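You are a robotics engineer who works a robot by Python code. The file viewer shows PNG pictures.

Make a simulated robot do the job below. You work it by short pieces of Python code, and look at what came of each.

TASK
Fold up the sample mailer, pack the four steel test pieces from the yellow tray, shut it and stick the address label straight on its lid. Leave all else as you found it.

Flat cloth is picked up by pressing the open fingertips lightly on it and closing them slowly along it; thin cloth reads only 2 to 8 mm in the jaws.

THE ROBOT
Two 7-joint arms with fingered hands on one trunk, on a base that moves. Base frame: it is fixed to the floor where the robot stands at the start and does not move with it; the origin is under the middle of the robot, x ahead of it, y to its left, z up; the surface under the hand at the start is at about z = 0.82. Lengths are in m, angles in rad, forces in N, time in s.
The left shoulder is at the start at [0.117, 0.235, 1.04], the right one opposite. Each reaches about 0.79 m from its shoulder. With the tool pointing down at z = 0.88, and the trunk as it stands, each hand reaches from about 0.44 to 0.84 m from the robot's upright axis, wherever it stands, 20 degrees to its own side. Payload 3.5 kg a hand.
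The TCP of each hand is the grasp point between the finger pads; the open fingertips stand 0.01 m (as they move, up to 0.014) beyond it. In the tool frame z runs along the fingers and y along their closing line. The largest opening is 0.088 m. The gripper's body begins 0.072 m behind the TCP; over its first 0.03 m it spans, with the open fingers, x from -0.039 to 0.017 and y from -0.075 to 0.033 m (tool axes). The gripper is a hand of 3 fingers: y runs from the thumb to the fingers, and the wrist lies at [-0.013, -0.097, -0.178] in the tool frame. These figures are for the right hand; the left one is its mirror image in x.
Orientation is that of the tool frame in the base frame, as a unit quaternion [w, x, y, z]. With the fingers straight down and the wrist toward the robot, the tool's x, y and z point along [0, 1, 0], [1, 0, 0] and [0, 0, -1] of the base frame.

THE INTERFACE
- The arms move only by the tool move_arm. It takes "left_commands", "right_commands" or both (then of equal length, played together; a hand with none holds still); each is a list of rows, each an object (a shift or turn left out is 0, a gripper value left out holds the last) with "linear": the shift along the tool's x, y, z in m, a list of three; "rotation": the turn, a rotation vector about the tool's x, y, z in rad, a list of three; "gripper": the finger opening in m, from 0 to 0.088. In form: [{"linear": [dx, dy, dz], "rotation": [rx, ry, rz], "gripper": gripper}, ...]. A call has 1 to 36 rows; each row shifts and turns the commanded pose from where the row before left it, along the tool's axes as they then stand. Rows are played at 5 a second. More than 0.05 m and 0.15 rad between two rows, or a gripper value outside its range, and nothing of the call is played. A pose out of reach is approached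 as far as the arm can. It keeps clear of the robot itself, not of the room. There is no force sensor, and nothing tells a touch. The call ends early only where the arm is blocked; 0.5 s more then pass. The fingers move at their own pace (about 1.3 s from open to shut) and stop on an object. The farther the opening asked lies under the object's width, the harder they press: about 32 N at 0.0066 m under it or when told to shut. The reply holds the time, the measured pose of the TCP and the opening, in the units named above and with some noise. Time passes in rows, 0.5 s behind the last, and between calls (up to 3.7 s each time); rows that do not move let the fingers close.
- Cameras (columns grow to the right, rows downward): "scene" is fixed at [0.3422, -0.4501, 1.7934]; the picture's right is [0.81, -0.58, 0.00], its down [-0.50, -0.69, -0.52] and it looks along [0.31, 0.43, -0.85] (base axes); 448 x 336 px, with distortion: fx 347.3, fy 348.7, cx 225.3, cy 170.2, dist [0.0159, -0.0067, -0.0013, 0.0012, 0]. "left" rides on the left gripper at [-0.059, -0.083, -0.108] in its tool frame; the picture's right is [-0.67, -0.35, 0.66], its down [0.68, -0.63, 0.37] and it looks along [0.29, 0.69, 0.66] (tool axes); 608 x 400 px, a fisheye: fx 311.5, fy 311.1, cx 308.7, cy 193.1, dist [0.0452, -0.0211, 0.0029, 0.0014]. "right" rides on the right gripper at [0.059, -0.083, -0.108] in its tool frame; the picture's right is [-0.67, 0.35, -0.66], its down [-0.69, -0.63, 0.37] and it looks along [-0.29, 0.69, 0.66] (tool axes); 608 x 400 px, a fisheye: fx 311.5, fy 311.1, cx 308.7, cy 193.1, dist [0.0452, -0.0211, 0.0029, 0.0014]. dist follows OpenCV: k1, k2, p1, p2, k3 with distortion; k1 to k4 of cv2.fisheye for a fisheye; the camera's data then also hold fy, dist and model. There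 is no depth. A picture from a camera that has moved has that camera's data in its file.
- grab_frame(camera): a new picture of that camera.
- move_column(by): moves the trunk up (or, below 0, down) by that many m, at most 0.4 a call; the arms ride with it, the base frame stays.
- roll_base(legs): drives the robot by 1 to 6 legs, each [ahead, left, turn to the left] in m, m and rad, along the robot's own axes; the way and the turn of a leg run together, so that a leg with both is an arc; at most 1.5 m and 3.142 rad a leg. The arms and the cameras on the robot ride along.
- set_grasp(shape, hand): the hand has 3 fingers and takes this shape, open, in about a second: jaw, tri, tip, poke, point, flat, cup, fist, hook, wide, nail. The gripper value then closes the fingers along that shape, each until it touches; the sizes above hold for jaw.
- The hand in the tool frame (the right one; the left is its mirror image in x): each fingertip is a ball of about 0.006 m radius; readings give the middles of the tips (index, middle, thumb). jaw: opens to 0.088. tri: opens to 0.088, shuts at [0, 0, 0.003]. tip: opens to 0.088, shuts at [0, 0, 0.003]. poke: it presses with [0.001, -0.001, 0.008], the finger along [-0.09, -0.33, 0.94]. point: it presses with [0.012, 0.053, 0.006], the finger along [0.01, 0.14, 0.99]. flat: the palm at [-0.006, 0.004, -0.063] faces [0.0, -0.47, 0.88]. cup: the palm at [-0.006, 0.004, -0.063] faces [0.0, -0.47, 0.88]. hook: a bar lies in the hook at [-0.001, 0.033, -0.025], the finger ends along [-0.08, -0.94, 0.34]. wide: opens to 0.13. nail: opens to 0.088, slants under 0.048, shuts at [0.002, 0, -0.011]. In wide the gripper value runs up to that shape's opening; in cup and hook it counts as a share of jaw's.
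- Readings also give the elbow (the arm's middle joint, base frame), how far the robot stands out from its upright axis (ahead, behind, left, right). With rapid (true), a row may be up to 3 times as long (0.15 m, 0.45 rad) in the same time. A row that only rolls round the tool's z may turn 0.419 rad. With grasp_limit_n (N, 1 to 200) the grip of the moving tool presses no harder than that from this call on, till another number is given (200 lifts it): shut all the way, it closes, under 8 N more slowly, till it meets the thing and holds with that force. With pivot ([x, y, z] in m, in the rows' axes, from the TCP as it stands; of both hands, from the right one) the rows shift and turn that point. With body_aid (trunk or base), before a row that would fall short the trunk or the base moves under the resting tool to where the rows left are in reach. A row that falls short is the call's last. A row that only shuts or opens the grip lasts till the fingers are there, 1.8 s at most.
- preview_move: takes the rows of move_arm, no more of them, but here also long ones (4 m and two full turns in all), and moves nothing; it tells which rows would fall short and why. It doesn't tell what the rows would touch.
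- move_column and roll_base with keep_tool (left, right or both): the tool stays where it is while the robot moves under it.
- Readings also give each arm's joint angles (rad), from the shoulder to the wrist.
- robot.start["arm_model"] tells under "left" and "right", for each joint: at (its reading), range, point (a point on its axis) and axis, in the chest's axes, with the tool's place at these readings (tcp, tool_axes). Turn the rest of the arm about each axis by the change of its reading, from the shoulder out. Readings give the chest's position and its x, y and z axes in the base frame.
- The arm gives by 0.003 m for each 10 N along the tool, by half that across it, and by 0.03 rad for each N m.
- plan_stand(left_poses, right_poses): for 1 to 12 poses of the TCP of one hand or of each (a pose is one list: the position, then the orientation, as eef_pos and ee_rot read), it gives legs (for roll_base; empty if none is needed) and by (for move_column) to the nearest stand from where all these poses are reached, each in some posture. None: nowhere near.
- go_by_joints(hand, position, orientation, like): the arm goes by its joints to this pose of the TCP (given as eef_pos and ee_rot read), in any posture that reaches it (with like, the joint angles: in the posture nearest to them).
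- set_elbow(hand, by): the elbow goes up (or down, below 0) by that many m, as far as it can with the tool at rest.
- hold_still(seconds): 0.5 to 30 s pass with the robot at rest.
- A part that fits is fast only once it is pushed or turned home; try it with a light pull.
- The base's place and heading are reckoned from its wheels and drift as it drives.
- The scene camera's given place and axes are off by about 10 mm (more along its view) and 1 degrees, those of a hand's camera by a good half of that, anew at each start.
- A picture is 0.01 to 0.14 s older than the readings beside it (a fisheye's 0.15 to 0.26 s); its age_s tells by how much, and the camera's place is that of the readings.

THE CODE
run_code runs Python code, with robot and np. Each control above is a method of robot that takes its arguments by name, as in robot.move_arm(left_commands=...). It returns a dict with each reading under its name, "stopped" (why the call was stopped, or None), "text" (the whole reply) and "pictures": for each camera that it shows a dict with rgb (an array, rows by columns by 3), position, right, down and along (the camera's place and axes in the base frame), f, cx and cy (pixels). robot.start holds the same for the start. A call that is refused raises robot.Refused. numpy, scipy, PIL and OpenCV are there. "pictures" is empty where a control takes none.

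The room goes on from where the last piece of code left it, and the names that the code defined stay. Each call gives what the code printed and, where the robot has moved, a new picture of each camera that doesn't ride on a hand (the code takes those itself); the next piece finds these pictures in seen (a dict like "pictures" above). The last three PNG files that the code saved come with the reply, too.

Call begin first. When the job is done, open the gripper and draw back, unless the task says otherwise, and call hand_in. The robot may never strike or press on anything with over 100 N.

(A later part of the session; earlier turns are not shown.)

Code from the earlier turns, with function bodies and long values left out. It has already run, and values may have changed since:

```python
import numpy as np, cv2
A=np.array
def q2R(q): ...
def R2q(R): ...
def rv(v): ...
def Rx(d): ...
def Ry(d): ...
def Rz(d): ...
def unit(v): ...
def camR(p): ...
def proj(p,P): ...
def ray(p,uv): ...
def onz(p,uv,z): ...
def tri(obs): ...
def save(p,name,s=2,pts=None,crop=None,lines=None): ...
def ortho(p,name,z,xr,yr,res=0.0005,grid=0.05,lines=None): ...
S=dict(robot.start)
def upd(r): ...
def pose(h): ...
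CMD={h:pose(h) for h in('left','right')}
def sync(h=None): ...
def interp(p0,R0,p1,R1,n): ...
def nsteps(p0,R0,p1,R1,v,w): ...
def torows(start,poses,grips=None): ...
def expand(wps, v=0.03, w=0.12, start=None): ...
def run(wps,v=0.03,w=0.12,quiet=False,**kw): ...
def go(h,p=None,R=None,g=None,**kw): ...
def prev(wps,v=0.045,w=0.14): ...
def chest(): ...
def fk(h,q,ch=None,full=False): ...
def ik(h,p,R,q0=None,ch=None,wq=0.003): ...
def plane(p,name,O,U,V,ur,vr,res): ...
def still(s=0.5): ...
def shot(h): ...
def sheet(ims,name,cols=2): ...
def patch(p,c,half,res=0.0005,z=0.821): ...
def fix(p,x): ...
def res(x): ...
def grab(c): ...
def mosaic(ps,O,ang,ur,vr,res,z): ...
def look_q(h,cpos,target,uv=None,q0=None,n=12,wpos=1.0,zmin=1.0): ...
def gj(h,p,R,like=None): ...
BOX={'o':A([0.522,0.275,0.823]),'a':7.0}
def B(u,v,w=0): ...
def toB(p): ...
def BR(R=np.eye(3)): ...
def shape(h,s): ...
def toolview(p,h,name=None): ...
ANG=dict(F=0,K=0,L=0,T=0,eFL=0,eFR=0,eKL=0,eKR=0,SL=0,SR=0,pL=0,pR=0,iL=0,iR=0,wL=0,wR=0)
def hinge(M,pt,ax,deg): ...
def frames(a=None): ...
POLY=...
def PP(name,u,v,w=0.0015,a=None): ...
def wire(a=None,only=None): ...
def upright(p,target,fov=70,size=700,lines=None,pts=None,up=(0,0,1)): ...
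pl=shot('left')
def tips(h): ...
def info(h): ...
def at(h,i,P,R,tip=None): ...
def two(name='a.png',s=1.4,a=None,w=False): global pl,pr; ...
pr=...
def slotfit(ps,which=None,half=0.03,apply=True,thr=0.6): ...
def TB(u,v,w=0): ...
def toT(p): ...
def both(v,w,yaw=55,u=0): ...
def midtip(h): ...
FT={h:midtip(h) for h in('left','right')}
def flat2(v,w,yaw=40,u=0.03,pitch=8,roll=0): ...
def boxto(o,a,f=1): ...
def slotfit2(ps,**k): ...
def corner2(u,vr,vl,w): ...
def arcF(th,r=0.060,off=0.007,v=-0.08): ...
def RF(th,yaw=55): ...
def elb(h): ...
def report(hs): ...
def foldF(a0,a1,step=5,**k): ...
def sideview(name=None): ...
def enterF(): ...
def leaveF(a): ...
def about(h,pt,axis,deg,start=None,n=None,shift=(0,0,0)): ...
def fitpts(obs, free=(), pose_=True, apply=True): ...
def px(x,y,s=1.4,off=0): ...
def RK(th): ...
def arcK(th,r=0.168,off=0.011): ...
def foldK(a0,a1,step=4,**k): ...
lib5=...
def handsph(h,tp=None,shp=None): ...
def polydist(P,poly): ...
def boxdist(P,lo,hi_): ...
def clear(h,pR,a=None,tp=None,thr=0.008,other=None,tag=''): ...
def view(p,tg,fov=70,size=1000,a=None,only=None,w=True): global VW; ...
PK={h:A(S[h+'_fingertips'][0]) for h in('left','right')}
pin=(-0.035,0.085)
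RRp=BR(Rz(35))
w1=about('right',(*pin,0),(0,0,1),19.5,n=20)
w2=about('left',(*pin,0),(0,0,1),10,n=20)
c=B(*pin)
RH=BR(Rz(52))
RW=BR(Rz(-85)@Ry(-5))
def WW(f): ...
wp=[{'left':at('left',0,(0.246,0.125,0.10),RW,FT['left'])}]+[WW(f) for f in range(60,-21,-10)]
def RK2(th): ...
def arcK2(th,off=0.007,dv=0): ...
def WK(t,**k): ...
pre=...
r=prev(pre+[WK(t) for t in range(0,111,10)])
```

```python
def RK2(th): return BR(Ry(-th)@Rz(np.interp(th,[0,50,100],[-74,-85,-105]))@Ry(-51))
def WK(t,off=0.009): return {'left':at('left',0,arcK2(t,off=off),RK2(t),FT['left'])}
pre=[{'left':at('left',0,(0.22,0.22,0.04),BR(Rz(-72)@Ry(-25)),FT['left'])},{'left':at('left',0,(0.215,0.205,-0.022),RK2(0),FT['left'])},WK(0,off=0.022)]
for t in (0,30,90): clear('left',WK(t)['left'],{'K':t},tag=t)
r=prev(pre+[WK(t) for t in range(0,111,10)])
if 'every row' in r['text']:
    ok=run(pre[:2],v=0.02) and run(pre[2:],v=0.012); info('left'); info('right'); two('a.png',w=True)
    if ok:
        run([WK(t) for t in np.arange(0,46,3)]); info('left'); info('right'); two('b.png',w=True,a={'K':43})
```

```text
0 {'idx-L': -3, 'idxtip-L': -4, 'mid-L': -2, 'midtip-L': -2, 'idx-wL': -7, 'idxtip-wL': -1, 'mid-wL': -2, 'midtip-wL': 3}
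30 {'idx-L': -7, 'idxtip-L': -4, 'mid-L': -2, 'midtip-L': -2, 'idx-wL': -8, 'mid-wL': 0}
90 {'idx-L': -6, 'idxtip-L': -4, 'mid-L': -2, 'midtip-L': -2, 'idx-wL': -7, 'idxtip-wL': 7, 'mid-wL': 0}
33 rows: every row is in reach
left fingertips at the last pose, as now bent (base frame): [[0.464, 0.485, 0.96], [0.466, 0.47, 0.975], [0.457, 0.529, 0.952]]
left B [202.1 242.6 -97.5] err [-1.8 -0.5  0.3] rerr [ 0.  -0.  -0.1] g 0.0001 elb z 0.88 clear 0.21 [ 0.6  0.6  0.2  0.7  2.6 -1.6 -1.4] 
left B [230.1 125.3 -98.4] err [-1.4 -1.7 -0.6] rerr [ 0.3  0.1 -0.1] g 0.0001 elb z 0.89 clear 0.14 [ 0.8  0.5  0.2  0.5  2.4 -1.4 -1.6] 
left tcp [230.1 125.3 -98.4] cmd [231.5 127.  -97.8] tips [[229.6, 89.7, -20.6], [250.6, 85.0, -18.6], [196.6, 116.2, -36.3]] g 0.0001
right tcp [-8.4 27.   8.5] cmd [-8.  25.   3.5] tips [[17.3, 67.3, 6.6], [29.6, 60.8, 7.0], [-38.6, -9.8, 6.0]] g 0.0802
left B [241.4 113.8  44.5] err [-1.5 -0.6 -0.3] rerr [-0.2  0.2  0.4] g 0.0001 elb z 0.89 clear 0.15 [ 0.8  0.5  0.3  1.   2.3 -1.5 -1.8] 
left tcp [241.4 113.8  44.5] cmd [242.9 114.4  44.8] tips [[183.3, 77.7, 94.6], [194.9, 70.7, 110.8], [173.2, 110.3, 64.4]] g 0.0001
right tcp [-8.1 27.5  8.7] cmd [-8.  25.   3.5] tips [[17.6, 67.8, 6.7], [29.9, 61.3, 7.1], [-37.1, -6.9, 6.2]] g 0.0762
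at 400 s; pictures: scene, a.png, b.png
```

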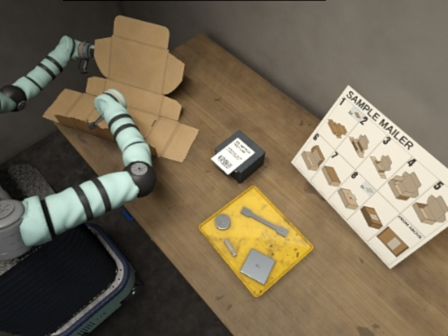

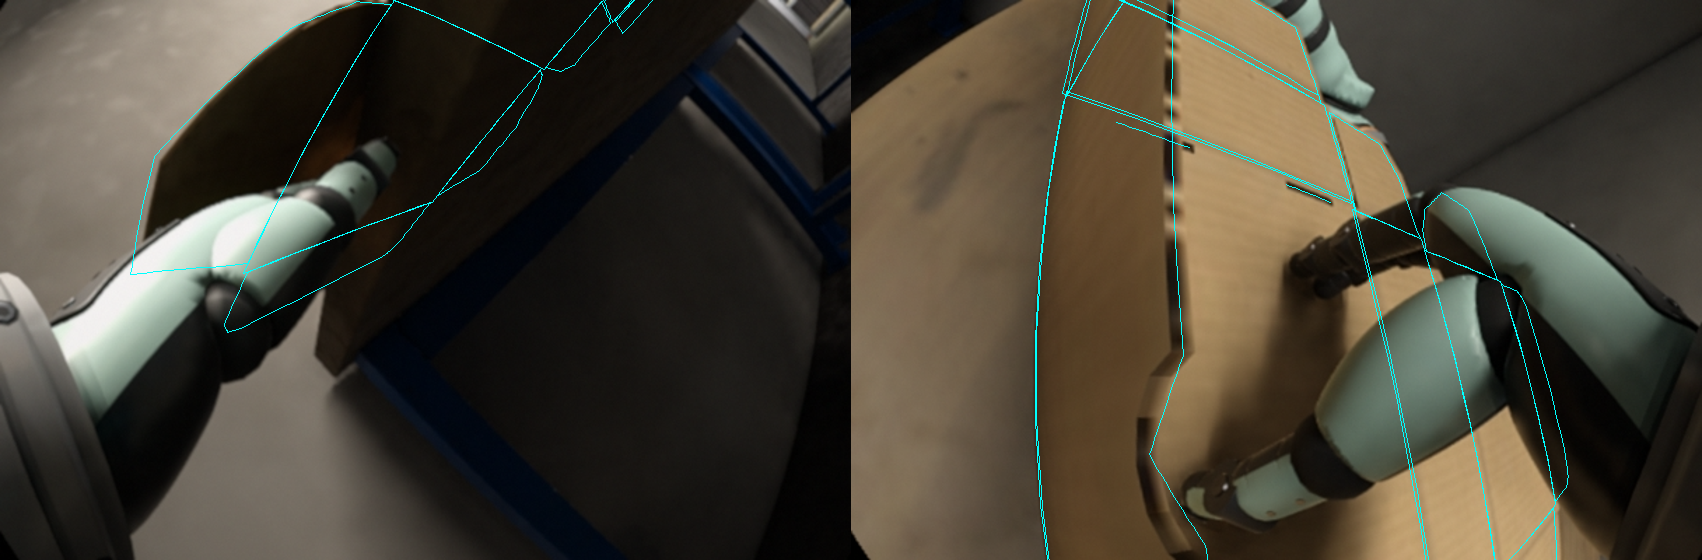

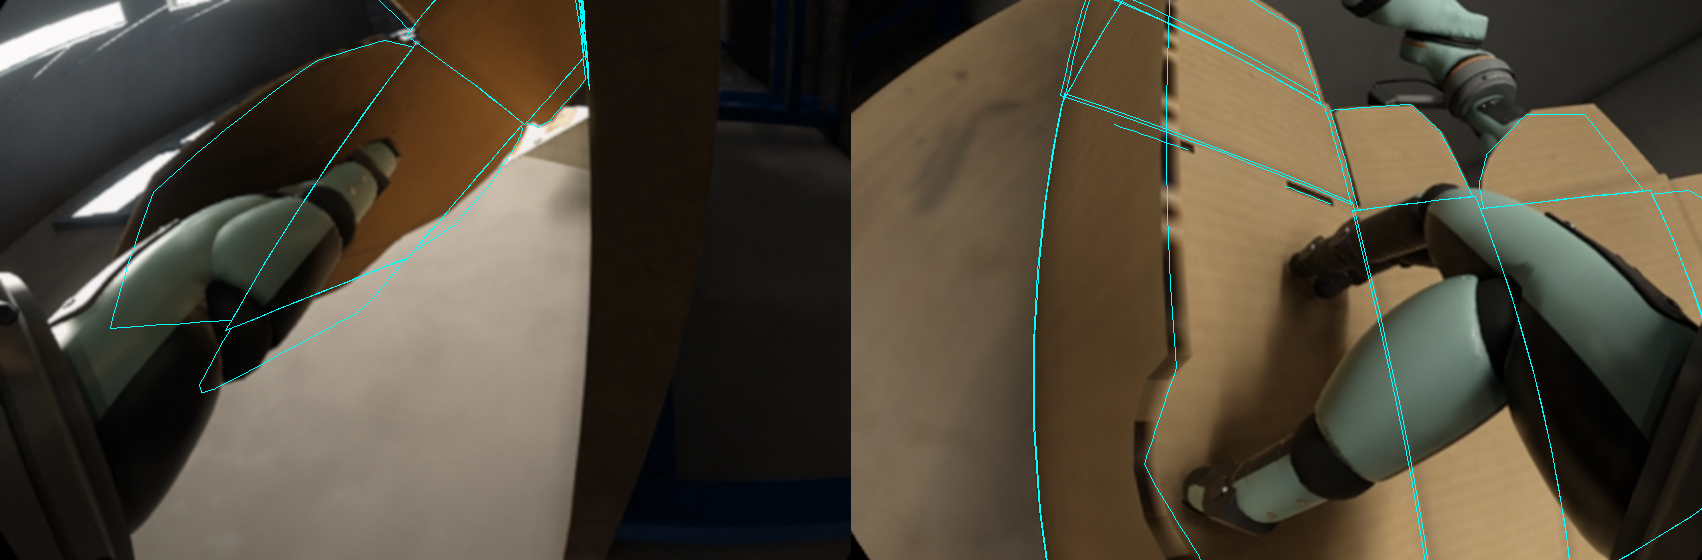

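```python
run([WK(t) for t in np.arange(48,101,3)]); info('left'); info('right'); two('a.png',w=True,a={'K':96,'L':6})
def sceneimg(name='c.png',a=None,w=False,s=5):
    p=grab('scene'); c=proj(p,B(0,0,0.06)); x0=int(max(0,c[0]-110)); y0=int(max(0,c[1]-95))
    global SCN; SCN=p; print('crop',x0,y0,s)
    return save(p,name,s,crop=(x0,y0,x0+220,y0+180),lines=wire(a) if w else None)
sceneimg()
```

```text
left B [136.2 110.8 172. ] err [-1.5 -2.5 -0.9] rerr [-0.1  0.3  0.2] g 0.0806 elb z 0.87 clear 0.20 [ 0.6  0.6  0.3  1.9  2.  -1.5 -1.9] 
left tcp [136.2 110.8 172. ] cmd [137.8 113.3 172.9] tips [[66.0, 79.3, 142.9], [60.9, 66.1, 157.7], [79.8, 120.1, 129.7]] g 0.0806
right tcp [-8.1 27.4  8.5] cmd [-8.  25.   3.5] tips [[17.4, 67.8, 6.2], [29.8, 61.3, 6.6], [-37.0, -7.1, 6.3]] g 0.0757
crop 4 16 5
at 409 s; pictures: scene, a.png, c.png
```

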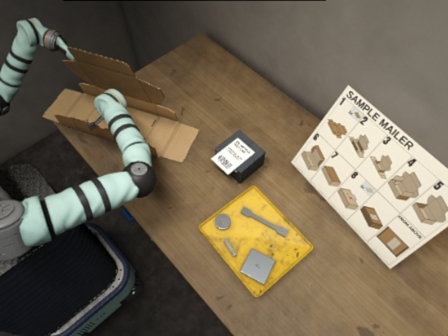

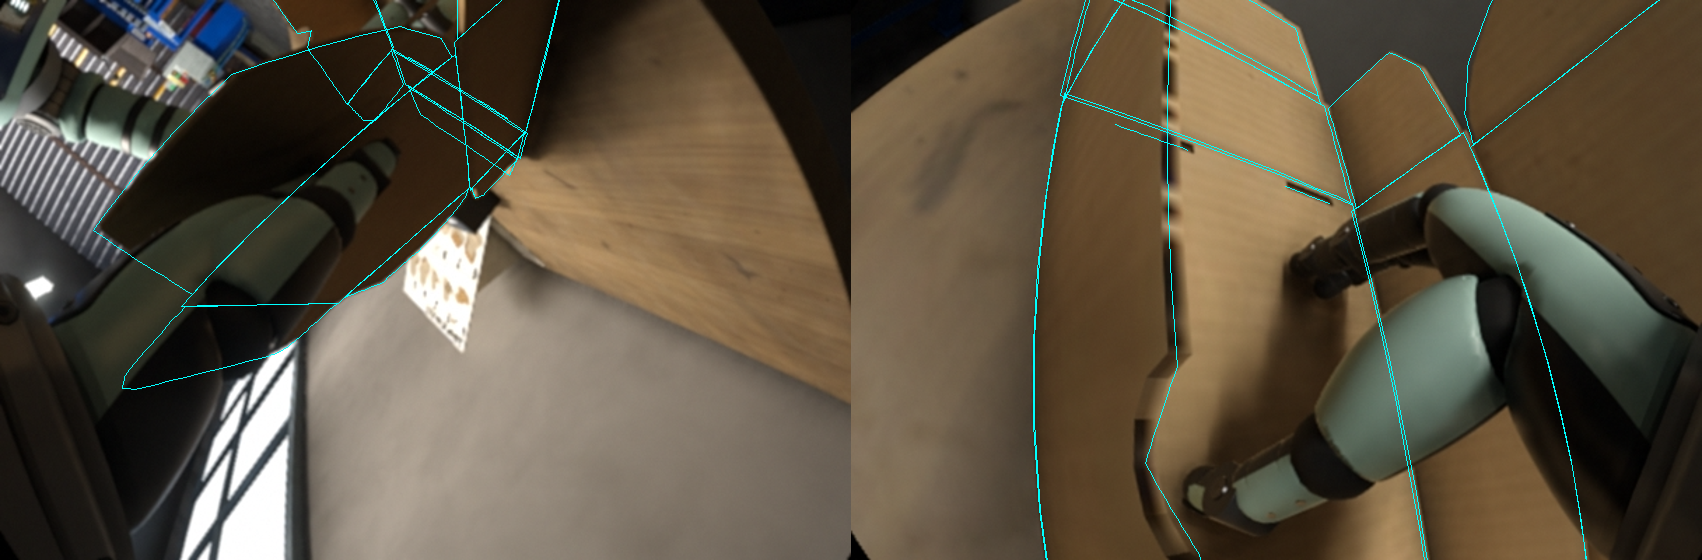

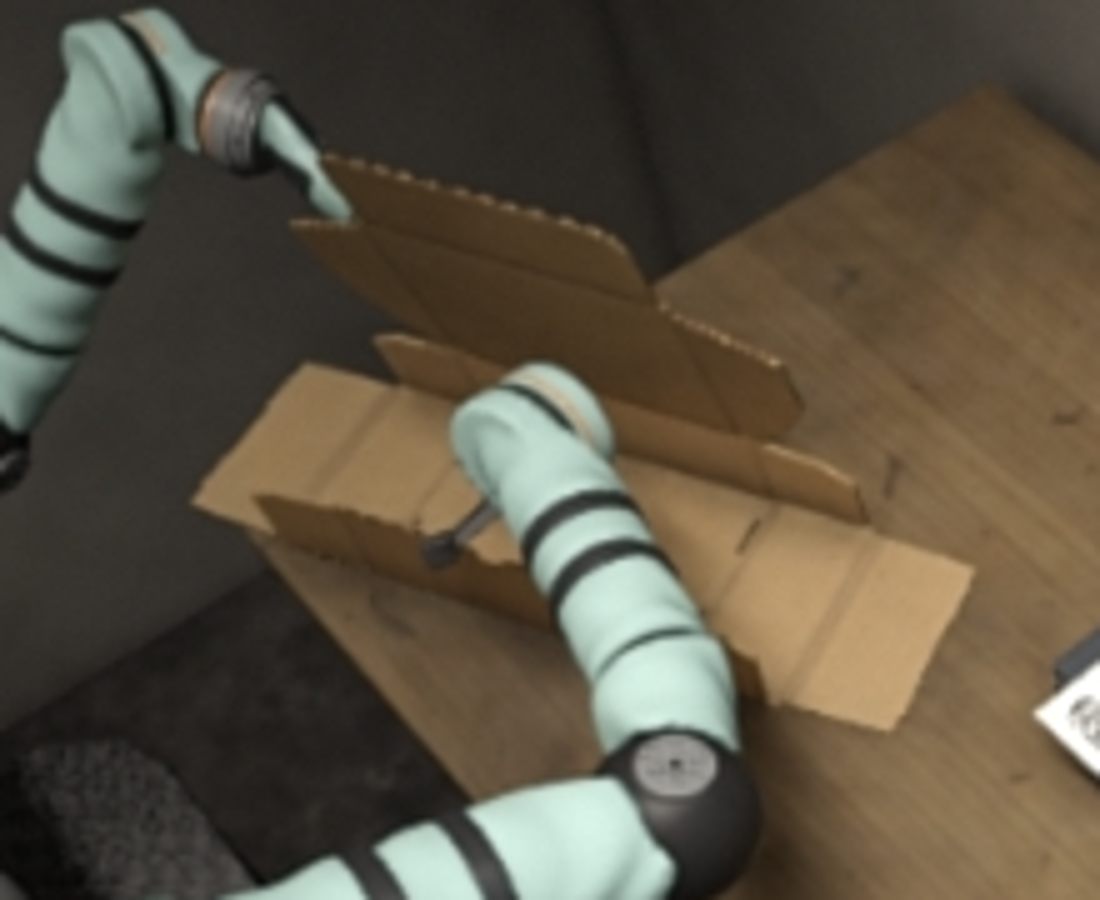

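```python
run([WK(t) for t in np.arange(101,110,2)],quiet=True)
run([WK(t) for t in np.arange(106,66,-3)],quiet=True)
two('a.png',w=True,a={'K':88,'L':0})
def multi(p,tg,name,vals,only,fov=40,size=800,a=None):
    global VW
    VW=upright(p,B(*tg),fov,size); return save(VW,None,1,lines=sum([wire({**(a or {}),name:t},only)[:-4] for t in vals],[]))
sheet([multi(pr,(0.08,0.15,0.08),'K',(80,90),['eKL','wL'],50),multi(pl,(0.08,0.0,0.08),'K',(80,90),['eKL','wL','L'],80)],'b.png')
```

```text
at 417 s; pictures: scene, a.png, b.png
```

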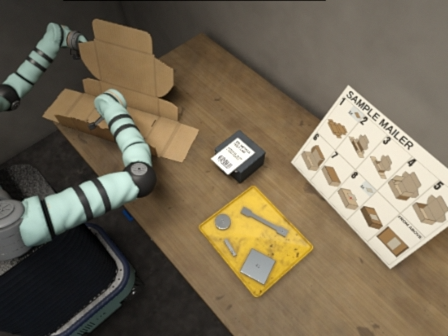

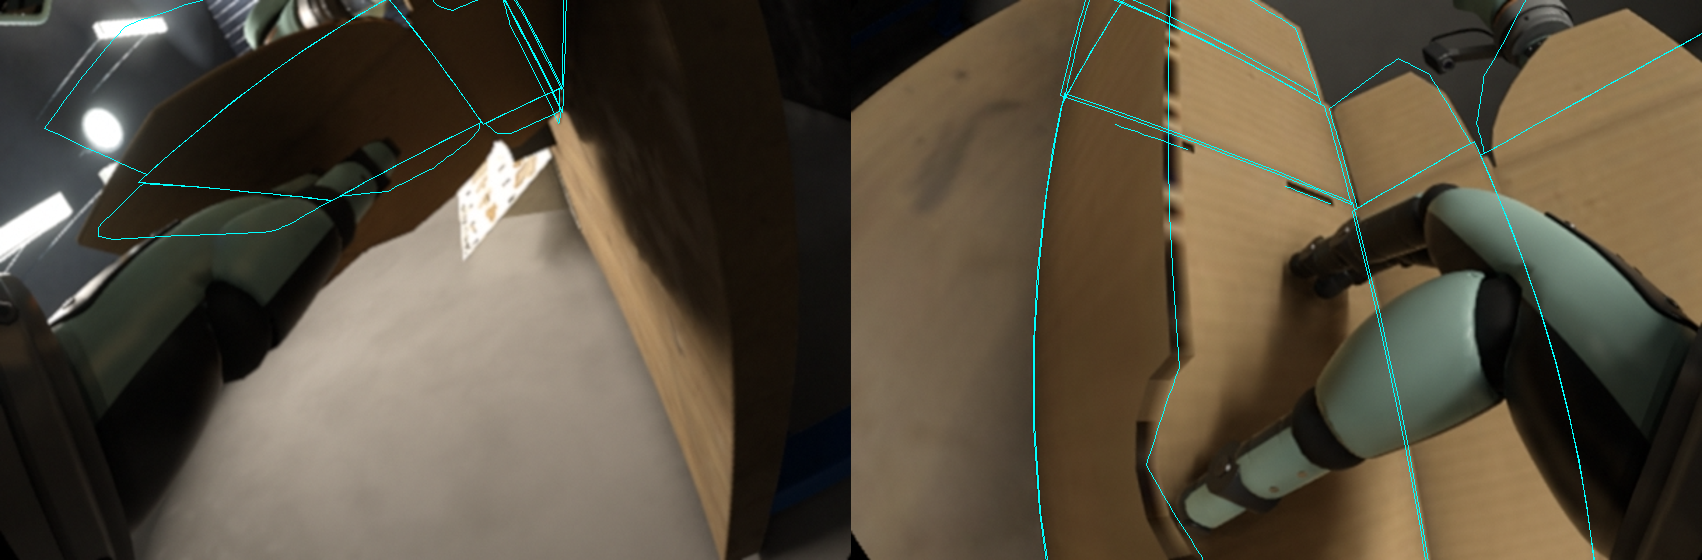

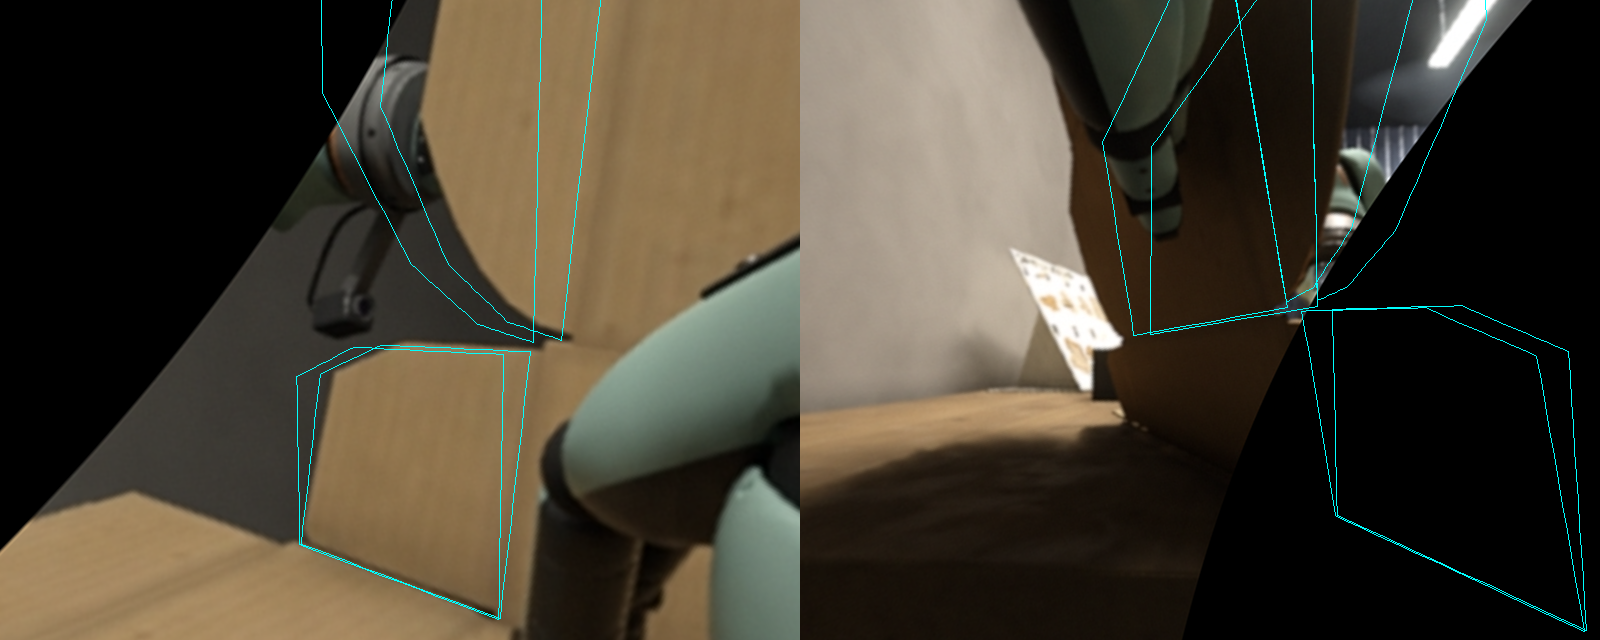

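```python
ANG.update(K=75,L=0)
RH2=BR(Rz(72)); P2=B(-0.015,-0.185,0.0035)
clear('right',(P2,RH2),{'K':126,'L':8},thr=0.02)
wp=[{'right':(CMD['right'][0]+[0,0,0.11],None)},{'right':(P2+[0,0,0.11],RH2)},{'right':(P2+[0,0,0.013],RH2)}]
r=prev(wp+[{'right':(P2,RH2)}]); r2=prev([WK(t) for t in range(70,131,10)])
for t in (110,120,130): clear('left',WK(t)['left'],{'K':t},other=(P2,RH2),tag=t)
if 'every row' in r['text']:
    run(wp,v=0.025,quiet=True); go('right',P2,v=0.004); info('right'); two(w=True)
```

```text
{'idx-base': 17, 'idxtip-base': 12, 'mid-base': 18, 'midtip-base': 13, 'mid-eKR': 20, 'idx-SR': 11, 'idxtip-SR': -6, 'mid-SR': 13, 'midtip-SR': -7, 'thb-iR': 13, 'thbtip-iR': -6, 'palm-wR': 9, 'idx-wR': 19, 'mid-wR': 9, 'idx-table': 14, 'idxtip-table': -6, 'mid-table': 16, 'midtip-table': -5, 'thb-table': 16, 'thbtip-table': -3}
12 rows: every row is in reach
right fingertips at the last pose, as now bent (base frame): [[0.553, 0.282, 0.822], [0.566, 0.288, 0.822], [0.585, 0.189, 0.824]]
13 rows: every row is in reach
left fingertips at the last pose, as now bent (base frame): [[0.429, 0.461, 0.939], [0.425, 0.442, 0.948], [0.423, 0.505, 0.936]]
110 {'idx-L': -5, 'idxtip-L': -2, 'mid-L': -4, 'midtip-L': -3, 'idx-wL': -7, 'idxtip-wL': 6, 'mid-wL': -3}
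120 {'idx-L': -5, 'idxtip-L': -2, 'mid-L': -4, 'midtip-L': -3, 'idx-wL': -7, 'idxtip-wL': 6, 'mid-wL': -3}
130 {'idx-L': -5, 'idxtip-L': -2, 'mid-L': -4, 'midtip-L': -3, 'idx-wL': -7, 'idxtip-wL': 6, 'mid-wL': -3}
right B [ -15.  -184.9    7.2] err [0.  0.1 3.7] rerr [ 1.   0.1 -0.5] g 0.0839 elb z 1.02 clear 0.20 [ 1.3  0.7 -1.   1.2  2.3 -1.5 -0.7] 
right tcp [ -15.  -184.9    7.2] cmd [ -15.  -185.     3.5] tips [[-4.3, -138.4, 5.0], [9.9, -140.6, 6.0], [-31.3, -232.8, 5.5]] g 0.0839
at 422 s; pictures: scene, a.png
```

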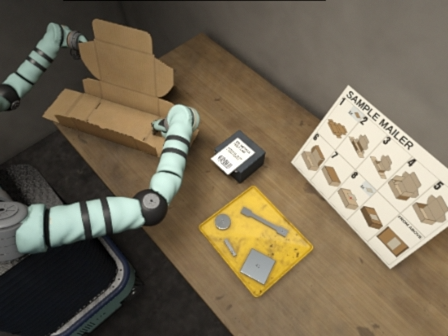

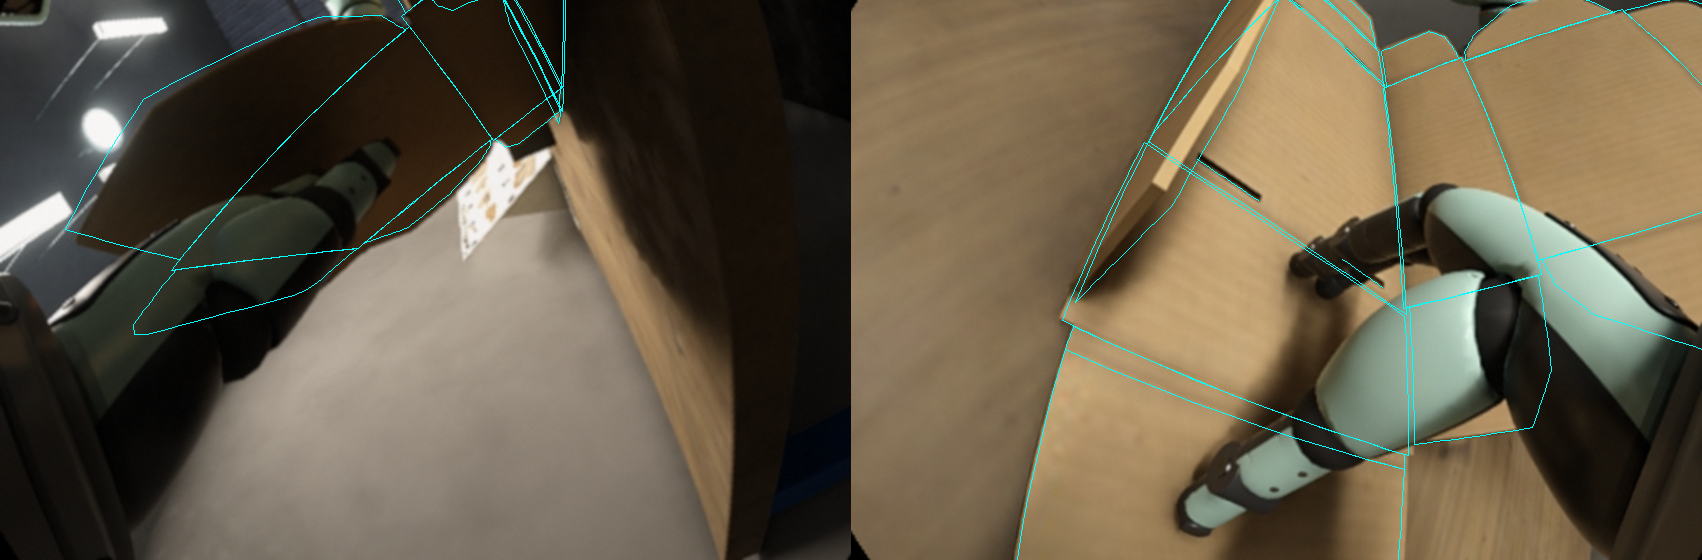

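```python
run([WK(t) for t in np.arange(70,125,3)],quiet=True); two('a.png',w=True,a={'K':121,'L':5})
run([WK(t) for t in np.arange(121,72,-3)],quiet=True)
two('b.png',w=True,a={'K':88,'L':0})
sheet([multi(pr,(0.08,0.0,0.08),'K',(80,90),['eKL','wL','K'],60),multi(pl,(0.08,0.0,0.10),'K',(80,90),['eKL','wL','L'],80)],'c.png')
```

```text
at 434 s; pictures: scene, a.png, b.png, c.png
```

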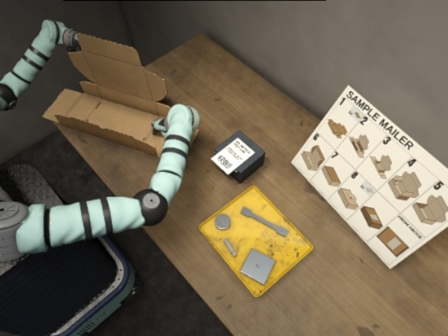

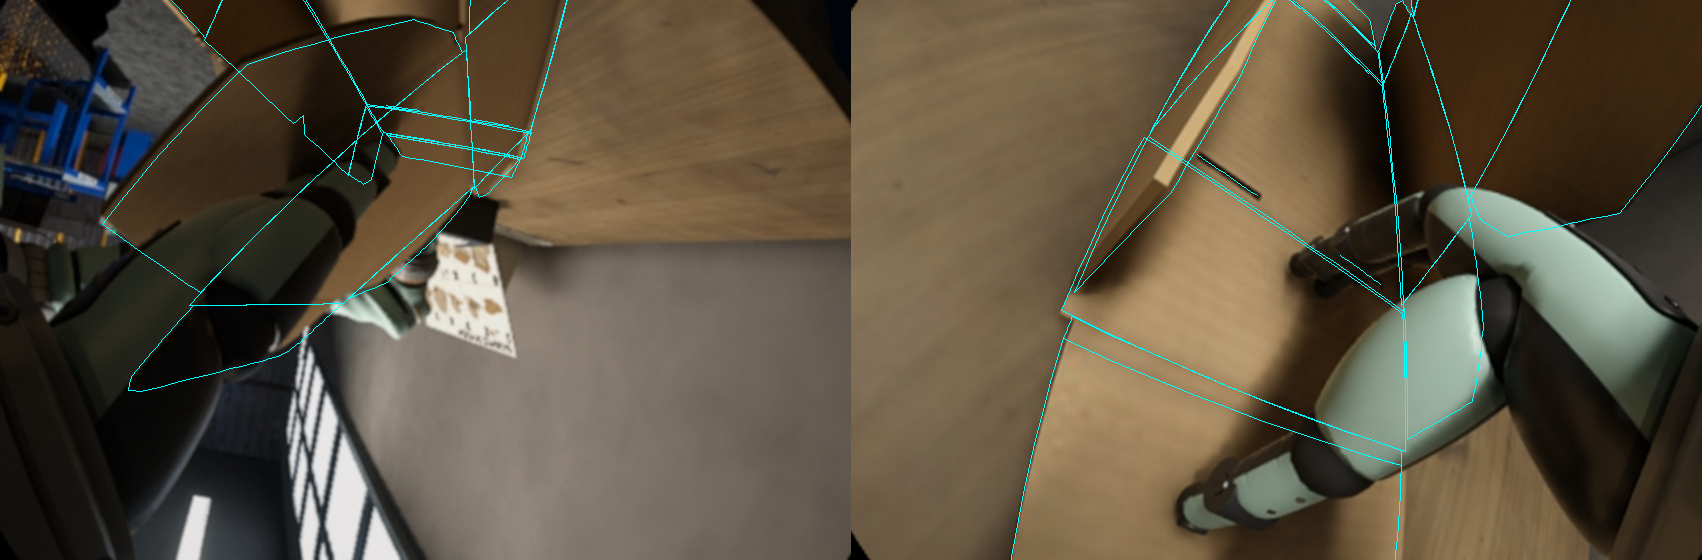

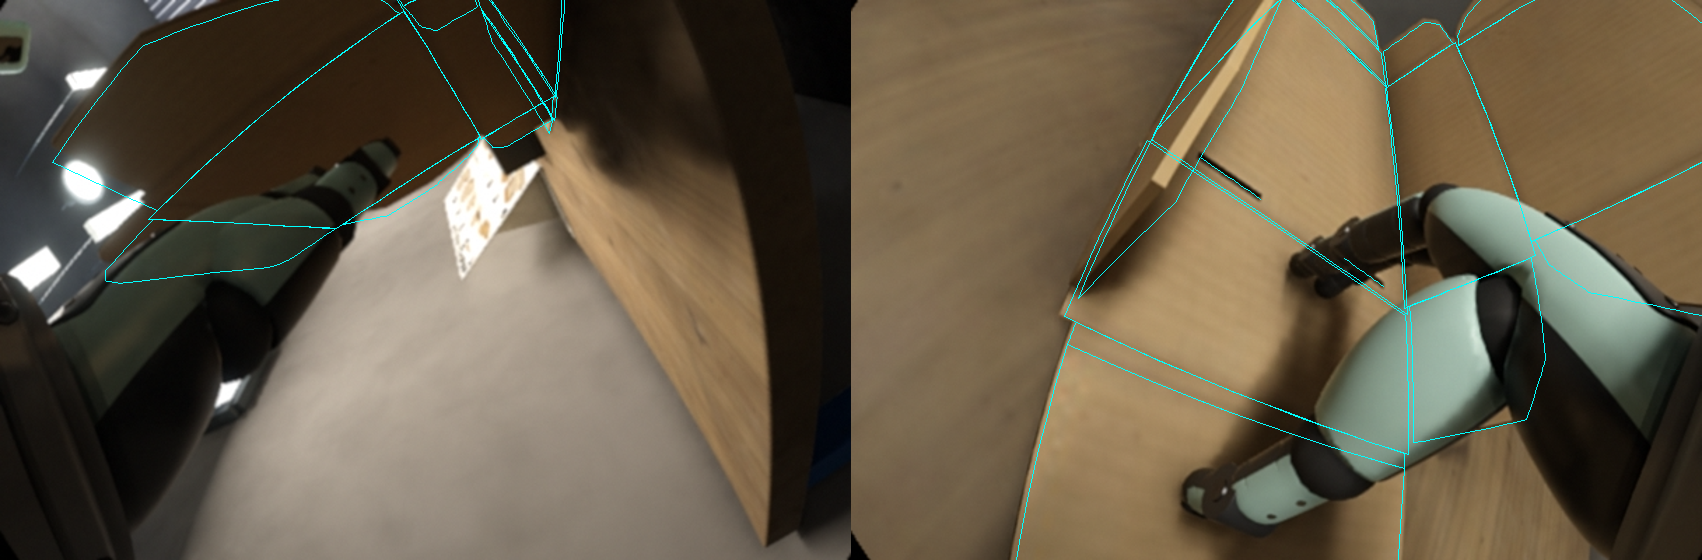

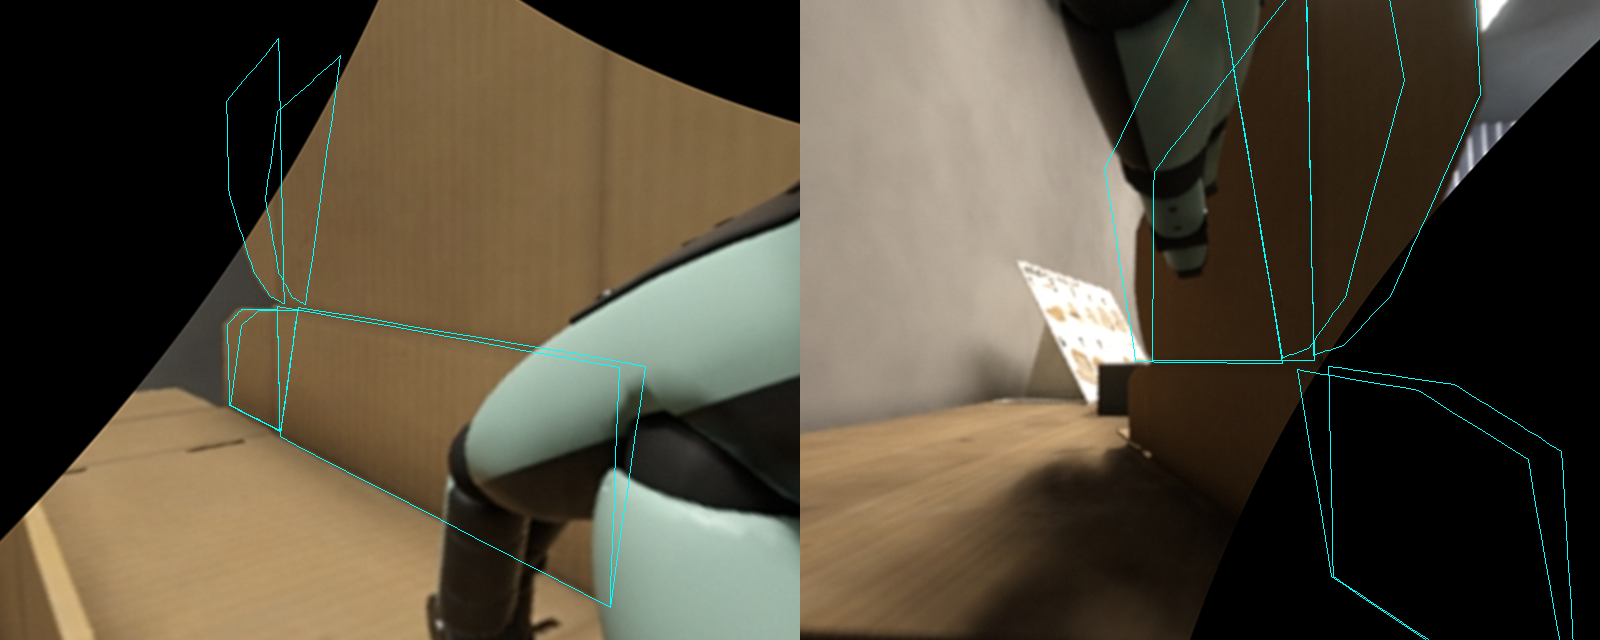

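```python
ANG.update(K=89.5,F=88,L=0,wL=3)
def Bv(*v): return Rz(BOX['a'])@A(v,float)
go('left',CMD['left'][0]+Bv(0.01,0.14,0),quiet=True)
def touch(h,R,panel,uv,a,tip,side=-1,gap=0.0,tp=None):
    # side -1: outer face; puts fingertip 'tip' over uv, then shifts along the normal so that the hand just touches the panel
    tp=A(S[h+'_fingertips'] if tp is None else tp); t=tp[tip] if isinstance(tip,int) else tp[list(tip)].mean(0)
    T=frames(a)[panel]; nrm=Bv(*T[:3,2])*side
    p=B(*(T@A([uv[0],uv[1],0.0015+side*0.05,1]))[:3])-R@t
    n,C,r=handsph(h,tp); Mi=np.linalg.inv(T); Pl=toB(p+C@R.T)@Mi[:3,:3].T+Mi[:3,3]
    Q=Pl.copy(); Q[:,2]=0.0015; e=polydist(Q,POLY[panel])+0.0015; m=e<r
    d=side*(Pl[m,2]-0.0015)-0.0015-np.sqrt(r[m]**2-e[m]**2)
    return (p-nrm*(d.min()-gap),R)
def earW(h,ear,al,gap=0.0):
    s=1 if ear[2]=='L' else -1; fr=ear[1]=='F'
    yaw=np.interp(al,[0,60,130],[-65,-75,-105] if fr else [-100,-95,-65])*s
    return {h:touch(h,BR(Rz(yaw)@Ry(-8)),ear,((-1 if fr else 1)*(0.0775+0.038),s*(0.1145+0.058)),{ear:al},1 if fr else 0,gap=gap)}
for ear in('eKL','eFL'):
    for al in (0,30,60,90,122): x=earW('left',ear,al); clear('left',x['left'],{ear:al},tag=(ear,al))
RV=BR(Rz(-90)@Ry(-8))
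st=earW('left','eKL',0,0.008)['left']
wp=[{'left':(st[0]+Bv(0,0.07,0.02),st[1])},{'left':st}]
r=prev(wp+[earW('left','eKL',a) for a in range(0,125,15)])
```

```text
('eKL', 0) {'idx-eKL': 2, 'idxtip-eKL': 0}
('eKL', 30) {'idx-eKL': 5, 'idxtip-eKL': 0}
('eKL', 60) {'idxtip-eKL': 2, 'midtip-eKL': 0}
('eKL', 90) {'midtip-eKL': 0}
('eKL', 122) {'midtip-eKL': 0}
('eFL', 0) {'mid-eFL': 6, 'midtip-eFL': 0}
('eFL', 30) {'midtip-eFL': 0}
('eFL', 60) {'midtip-eFL': 0}
('eFL', 90) {'midtip-eFL': 0}
('eFL', 122) {'idxtip-eFL': 4, 'midtip-eFL': 0}
21 rows: every row is in reach
left fingertips at the last pose, as now bent (base frame): [[0.437, 0.492, 0.861], [0.456, 0.501, 0.859], [0.395, 0.492, 0.876]]
at 437 s; pictures: scene
```

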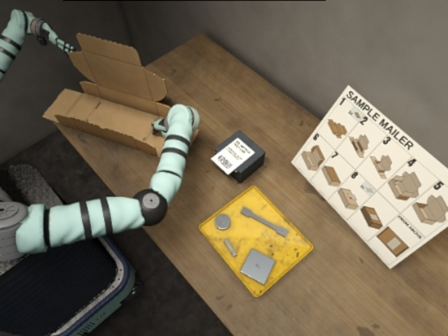

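```python
exec(lib5.replace("    print(tag,{k:int(round(v*1000)) for k,v in out.items()})","    if tag is not None: print(tag,{k:int(round(v*1000)) for k,v in out.items()})\n    return out"))
def chk(wps,a=None,thr=0.006,show=True):
    out,_=expand(wps,0.012,0.08); worst={}
    for h in out:
        o='left' if h=='right' else 'right'
        for i,x in enumerate(out[h]):
            for k,v in clear(h,x,a,thr=thr,other=out[o][i] if o in out else CMD[o],tag=None).items():
                k=h[0]+':'+k
                if v<worst.get(k,(9,))[0]: worst[k]=(v,i/len(out[h]))
    if show: print('chk',{k:(int(round(v*1000)),round(f,2)) for k,(v,f) in worst.items()})
    return min([v for v,f in worst.values()]+[1])
if chk(wp)>0.003:
    run(wp[:1],quiet=True); run(wp[1:],v=0.012)
    run([earW('left','eKL',a) for a in range(0,121,8)]); info('left'); two('a.png',w=True,a={'eKL':120})
    run([earW('left','eKL',a) for a in range(112,63,-8)],quiet=True); two('b.png',w=True,a={'eKL':90})
```

```text
chk {}
left B [114.2 243.9   6.7] err [-2.6 -1.7  0.2] rerr [ 0.3 -0.1  0. ] g 0.0806 elb z 0.98 clear 0.34 [ 0.5  1.2 -0.2  1.6  2.3 -1.5 -0.7] 
left B [ -2.4 177.3   6.9] err [-2.3 -1.6 -0.2] rerr [-0.2 -0.2  0.2] g 0.0001 elb z 0.96 clear 0.37 [ 0.2  1.2 -0.2  2.3  1.4 -1.1  0.4] 
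left tcp [ -2.4 177.3   6.9] cmd [ -0.2 178.9   7.1] tips [[16.6, 102.1, 38.3], [37.6, 99.6, 40.5], [-19.9, 126.0, 53.0]] g 0.0001
at 453 s; pictures: scene, a.png, b.png
```

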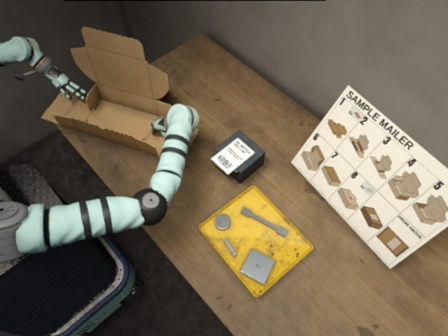

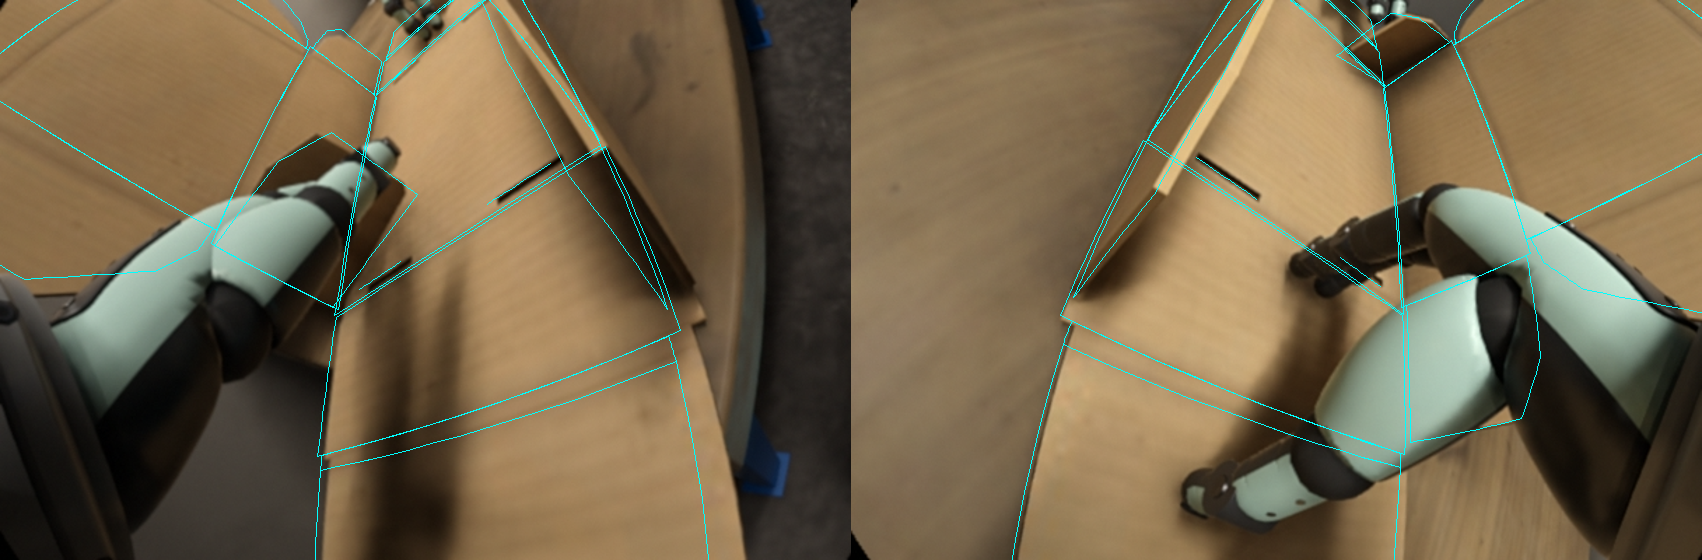

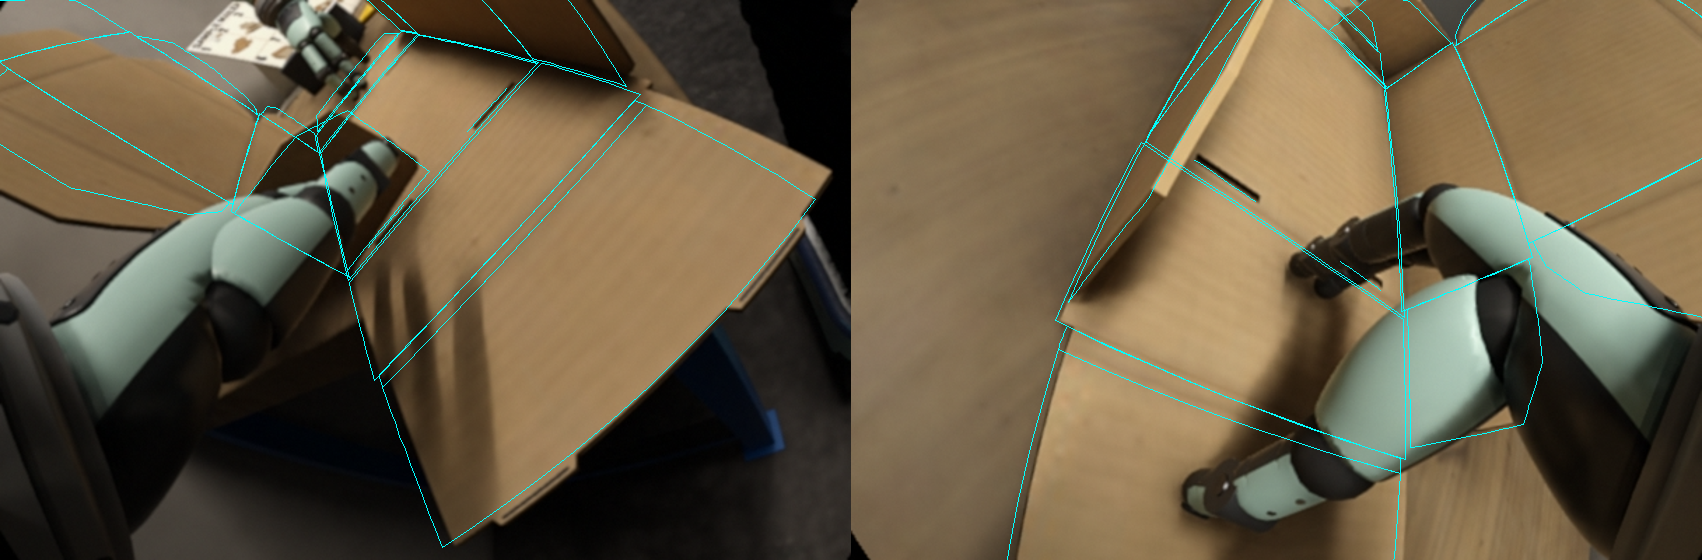

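```python
ANG['eKL']=90
fitpts([(pl,'iL',(.071,.274),px(455,543)),(pl,'iL',(-.071,.274),px(831,171)),(pl,'base',(-.026,.112),px(472,130)),(pl,'base',(-.057,.112),px(514,84)),(pr,'base',(-.057,-.112),px(1198,156,off=851)),(pr,'base',(-.026,-.112),px(1260,200,off=851)),(pl,'eKL',(.081,.189,0),px(418,166)),(pl,'eKL',(.135,.189,0),px(358,115))],free=['eKL'])
st=earW('left','eFL',0,0.008)['left']
wp=[{'left':(CMD['left'][0]+Bv(0,0.09,0.03),None)},{'left':(st[0]+Bv(0,0.06,0.03),st[1])},{'left':st}]
c=chk(wp); r=prev(wp+[earW('left','eFL',a) for a in range(0,125,15)])
```

```text
fit [-1.3  1.8  1.2  3.2] res [ 2.8  2.1 -0.9  4.3  0.9 -2.1 -1.5 -0.5 -0.3  3.3 -1.2  0.7 11.  -0.  -4.  -8. ]
table [-0.0277  0.1281  0.    ] 28.1 {'eKL': np.float64(93.2)}
chk {}
19 rows: left hand would fall short: row 7, 8, 9, 10 (row 7: joint 1, 4 at its end (1 is at the shoulder); short by 0.021 m and 0.052 rad; another posture of the arm reaches the last pose; with body_aid the robot looks for a place from which the rows are in reach)
left fingertips at the last pose, as now bent (base frame): [[0.384, 0.456, 0.868], [0.404, 0.456, 0.865], [0.347, 0.478, 0.883]]
at 455 s; pictures: scene
```

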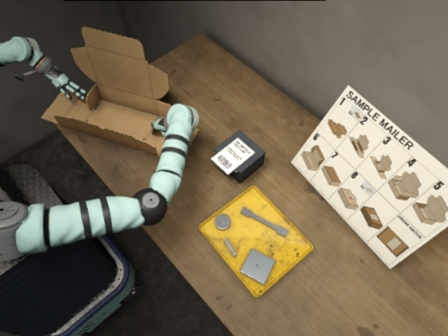

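```python
def earW(h,ear,al,gap=0.0,yw=None):
    s=1 if ear[2]=='L' else -1; fr=ear[1]=='F'
    yaw=np.interp(al,[0,60,130],yw or ([-87,-92,-108] if fr else [-100,-95,-65]))*s
    return {h:touch(h,BR(Rz(yaw)@Ry(-4 if fr else -8)),ear,((-1 if fr else 1)*(0.0775+0.038),s*(0.1145+0.056)),{ear:al},1 if fr else 0,gap=gap)}
st=earW('left','eFL',0,0.008)['left']
wp=[{'left':(CMD['left'][0]+Bv(0,0.09,0.03),None)},{'left':(st[0]+Bv(0,0.05,0.02),st[1])},{'left':st}]
for al in (0,60,122): x=earW('left','eFL',al); clear('left',x['left'],{'eFL':al},tag=al)
c=chk(wp); r=prev(wp+[earW('left','eFL',a) for a in range(0,125,15)])
if c>0.003 and 'every row' in r['text']:
    run(wp[:2],quiet=True); run(wp[2:],v=0.012)
    run([earW('left','eFL',a) for a in range(0,121,8)]); info('left'); two('a.png',w=True,a={'eFL':120})
    run([earW('left','eFL',a) for a in range(112,63,-8)],quiet=True); two('b.png',w=True,a={'eFL':90})
```

```text
0 {'mid-eFL': 0, 'midtip-eFL': 0}
60 {'midtip-eFL': 0}
122 {'idxtip-eFL': 3, 'midtip-eFL': 0}
chk {}
18 rows: left hand would fall short: row 7 (row 7: joint 4 at its end (1 is at the shoulder); short by 0.006 m and 0.0 rad; another posture of the arm reaches the last pose; with body_aid the robot looks for a place from which the rows are in reach)
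left fingertips at the last pose, as now bent (base frame): [[0.382, 0.457, 0.869], [0.403, 0.456, 0.864], [0.348, 0.481, 0.885]]
at 458 s; pictures: scene
```

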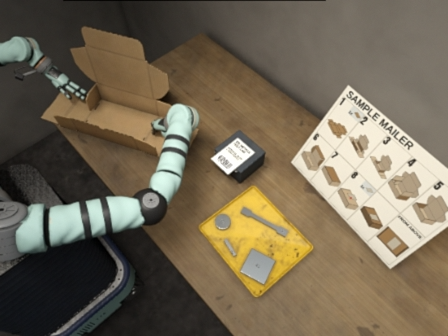

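```python
Rm=BR(Rz(-98)@Ry(-2))
wp=[{'left':(CMD['left'][0]+Bv(0,0.08,0.0),None)},{'left':at('left',1,(-0.088,0.205,0.04),Rm)},{'left':st}]
c=chk(wp); r=prev(wp+[earW('left','eFL',a) for a in range(0,125,15)])
if c>0.002 and 'every row' in r['text']:
    run(wp[:2],quiet=True); run(wp[2:],v=0.012)
    run([earW('left','eFL',a) for a in range(0,121,8)]); info('left'); two('a.png',w=True,a={'eFL':120})
    run([earW('left','eFL',a) for a in range(112,63,-8)],quiet=True); two('b.png',w=True,a={'eFL':90})
```

```text
chk {'l:midtip-eFL': (5, 0.87)}
16 rows: left hand would fall short: row 7 (row 7: joint 4 at its end (1 is at the shoulder); short by 0.017 m and 0.087 rad; another posture of the arm reaches the last pose; with body_aid the robot looks for a place from which the rows are in reach)
left fingertips at the last pose, as now bent (base frame): [[0.382, 0.457, 0.869], [0.403, 0.456, 0.864], [0.348, 0.481, 0.885]]
at 460 s; pictures: scene
```

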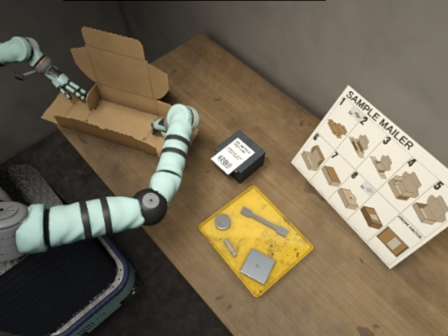

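```python
def earW(h,ear,al,gap=0.0,yw=None,tilt=22):
    s=1 if ear[2]=='L' else -1; fr=ear[1]=='F'
    yaw=np.interp(al,[0,60,130],yw or ([-87,-92,-108] if fr else [-100,-95,-65]))*s
    return {h:touch(h,BR(Rz(yaw)@Ry(-tilt)),ear,((-1 if fr else 1)*(0.0775+0.04),s*(0.1145+0.056)),{ear:al},1 if fr else 0,gap=gap)}
st=earW('left','eFL',0,0.007)['left']
wp=[{'left':(CMD['left'][0]+Bv(0,0.08,0.0),None)},{'left':(st[0]+Bv(0,0.035,0),st[1])},{'left':st}]
for al in (0,60,122): x=earW('left','eFL',al); clear('left',x['left'],{'eFL':al},tag=al)
c=chk(wp); r=prev(wp+[earW('left','eFL',a) for a in range(0,125,15)])
if c>0.002 and 'every row' in r['text']:
    run(wp[:2],quiet=True); run(wp[2:],v=0.012)
    run([earW('left','eFL',a) for a in range(0,121,8)]); info('left'); two('a.png',w=True,a={'eFL':120})
    run([earW('left','eFL',a) for a in range(112,63,-8)],quiet=True); two('b.png',w=True,a={'eFL':90})
```

```text
0 {'mid-eFL': 1, 'midtip-eFL': 0}
60 {'midtip-eFL': 0}
122 {'idxtip-eFL': 4, 'midtip-eFL': 0}
chk {}
16 rows: every row is in reach
left fingertips at the last pose, as now bent (base frame): [[0.381, 0.458, 0.868], [0.403, 0.456, 0.866], [0.346, 0.486, 0.873]]
left B [-109.4  242.9   -5.8] err [-2.8 -3.3  0.1] rerr [-0.   0.1  0. ] g 0.0001 elb z 0.96 clear 0.47 [-0.5  0.9  0.2  2.4  1.9 -0.9 -0.6] 
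left B [-16.8 166.8  -2.2] err [-1.8 -2.2  1.4] rerr [-0.1 -0.2 -0. ] g 0.0001 elb z 0.93 clear 0.35 [ 0.2  1.  -0.2  2.   2.2 -1.2 -0.7] 
left tcp [-16.8 166.8  -2.2] cmd [-15.  169.   -3.6] tips [[-43.8, 104.6, 46.7], [-28.3, 90.9, 46.3], [-58.2, 147.9, 52.4]] g 0.0001
at 473 s; pictures: scene, a.png, b.png
```

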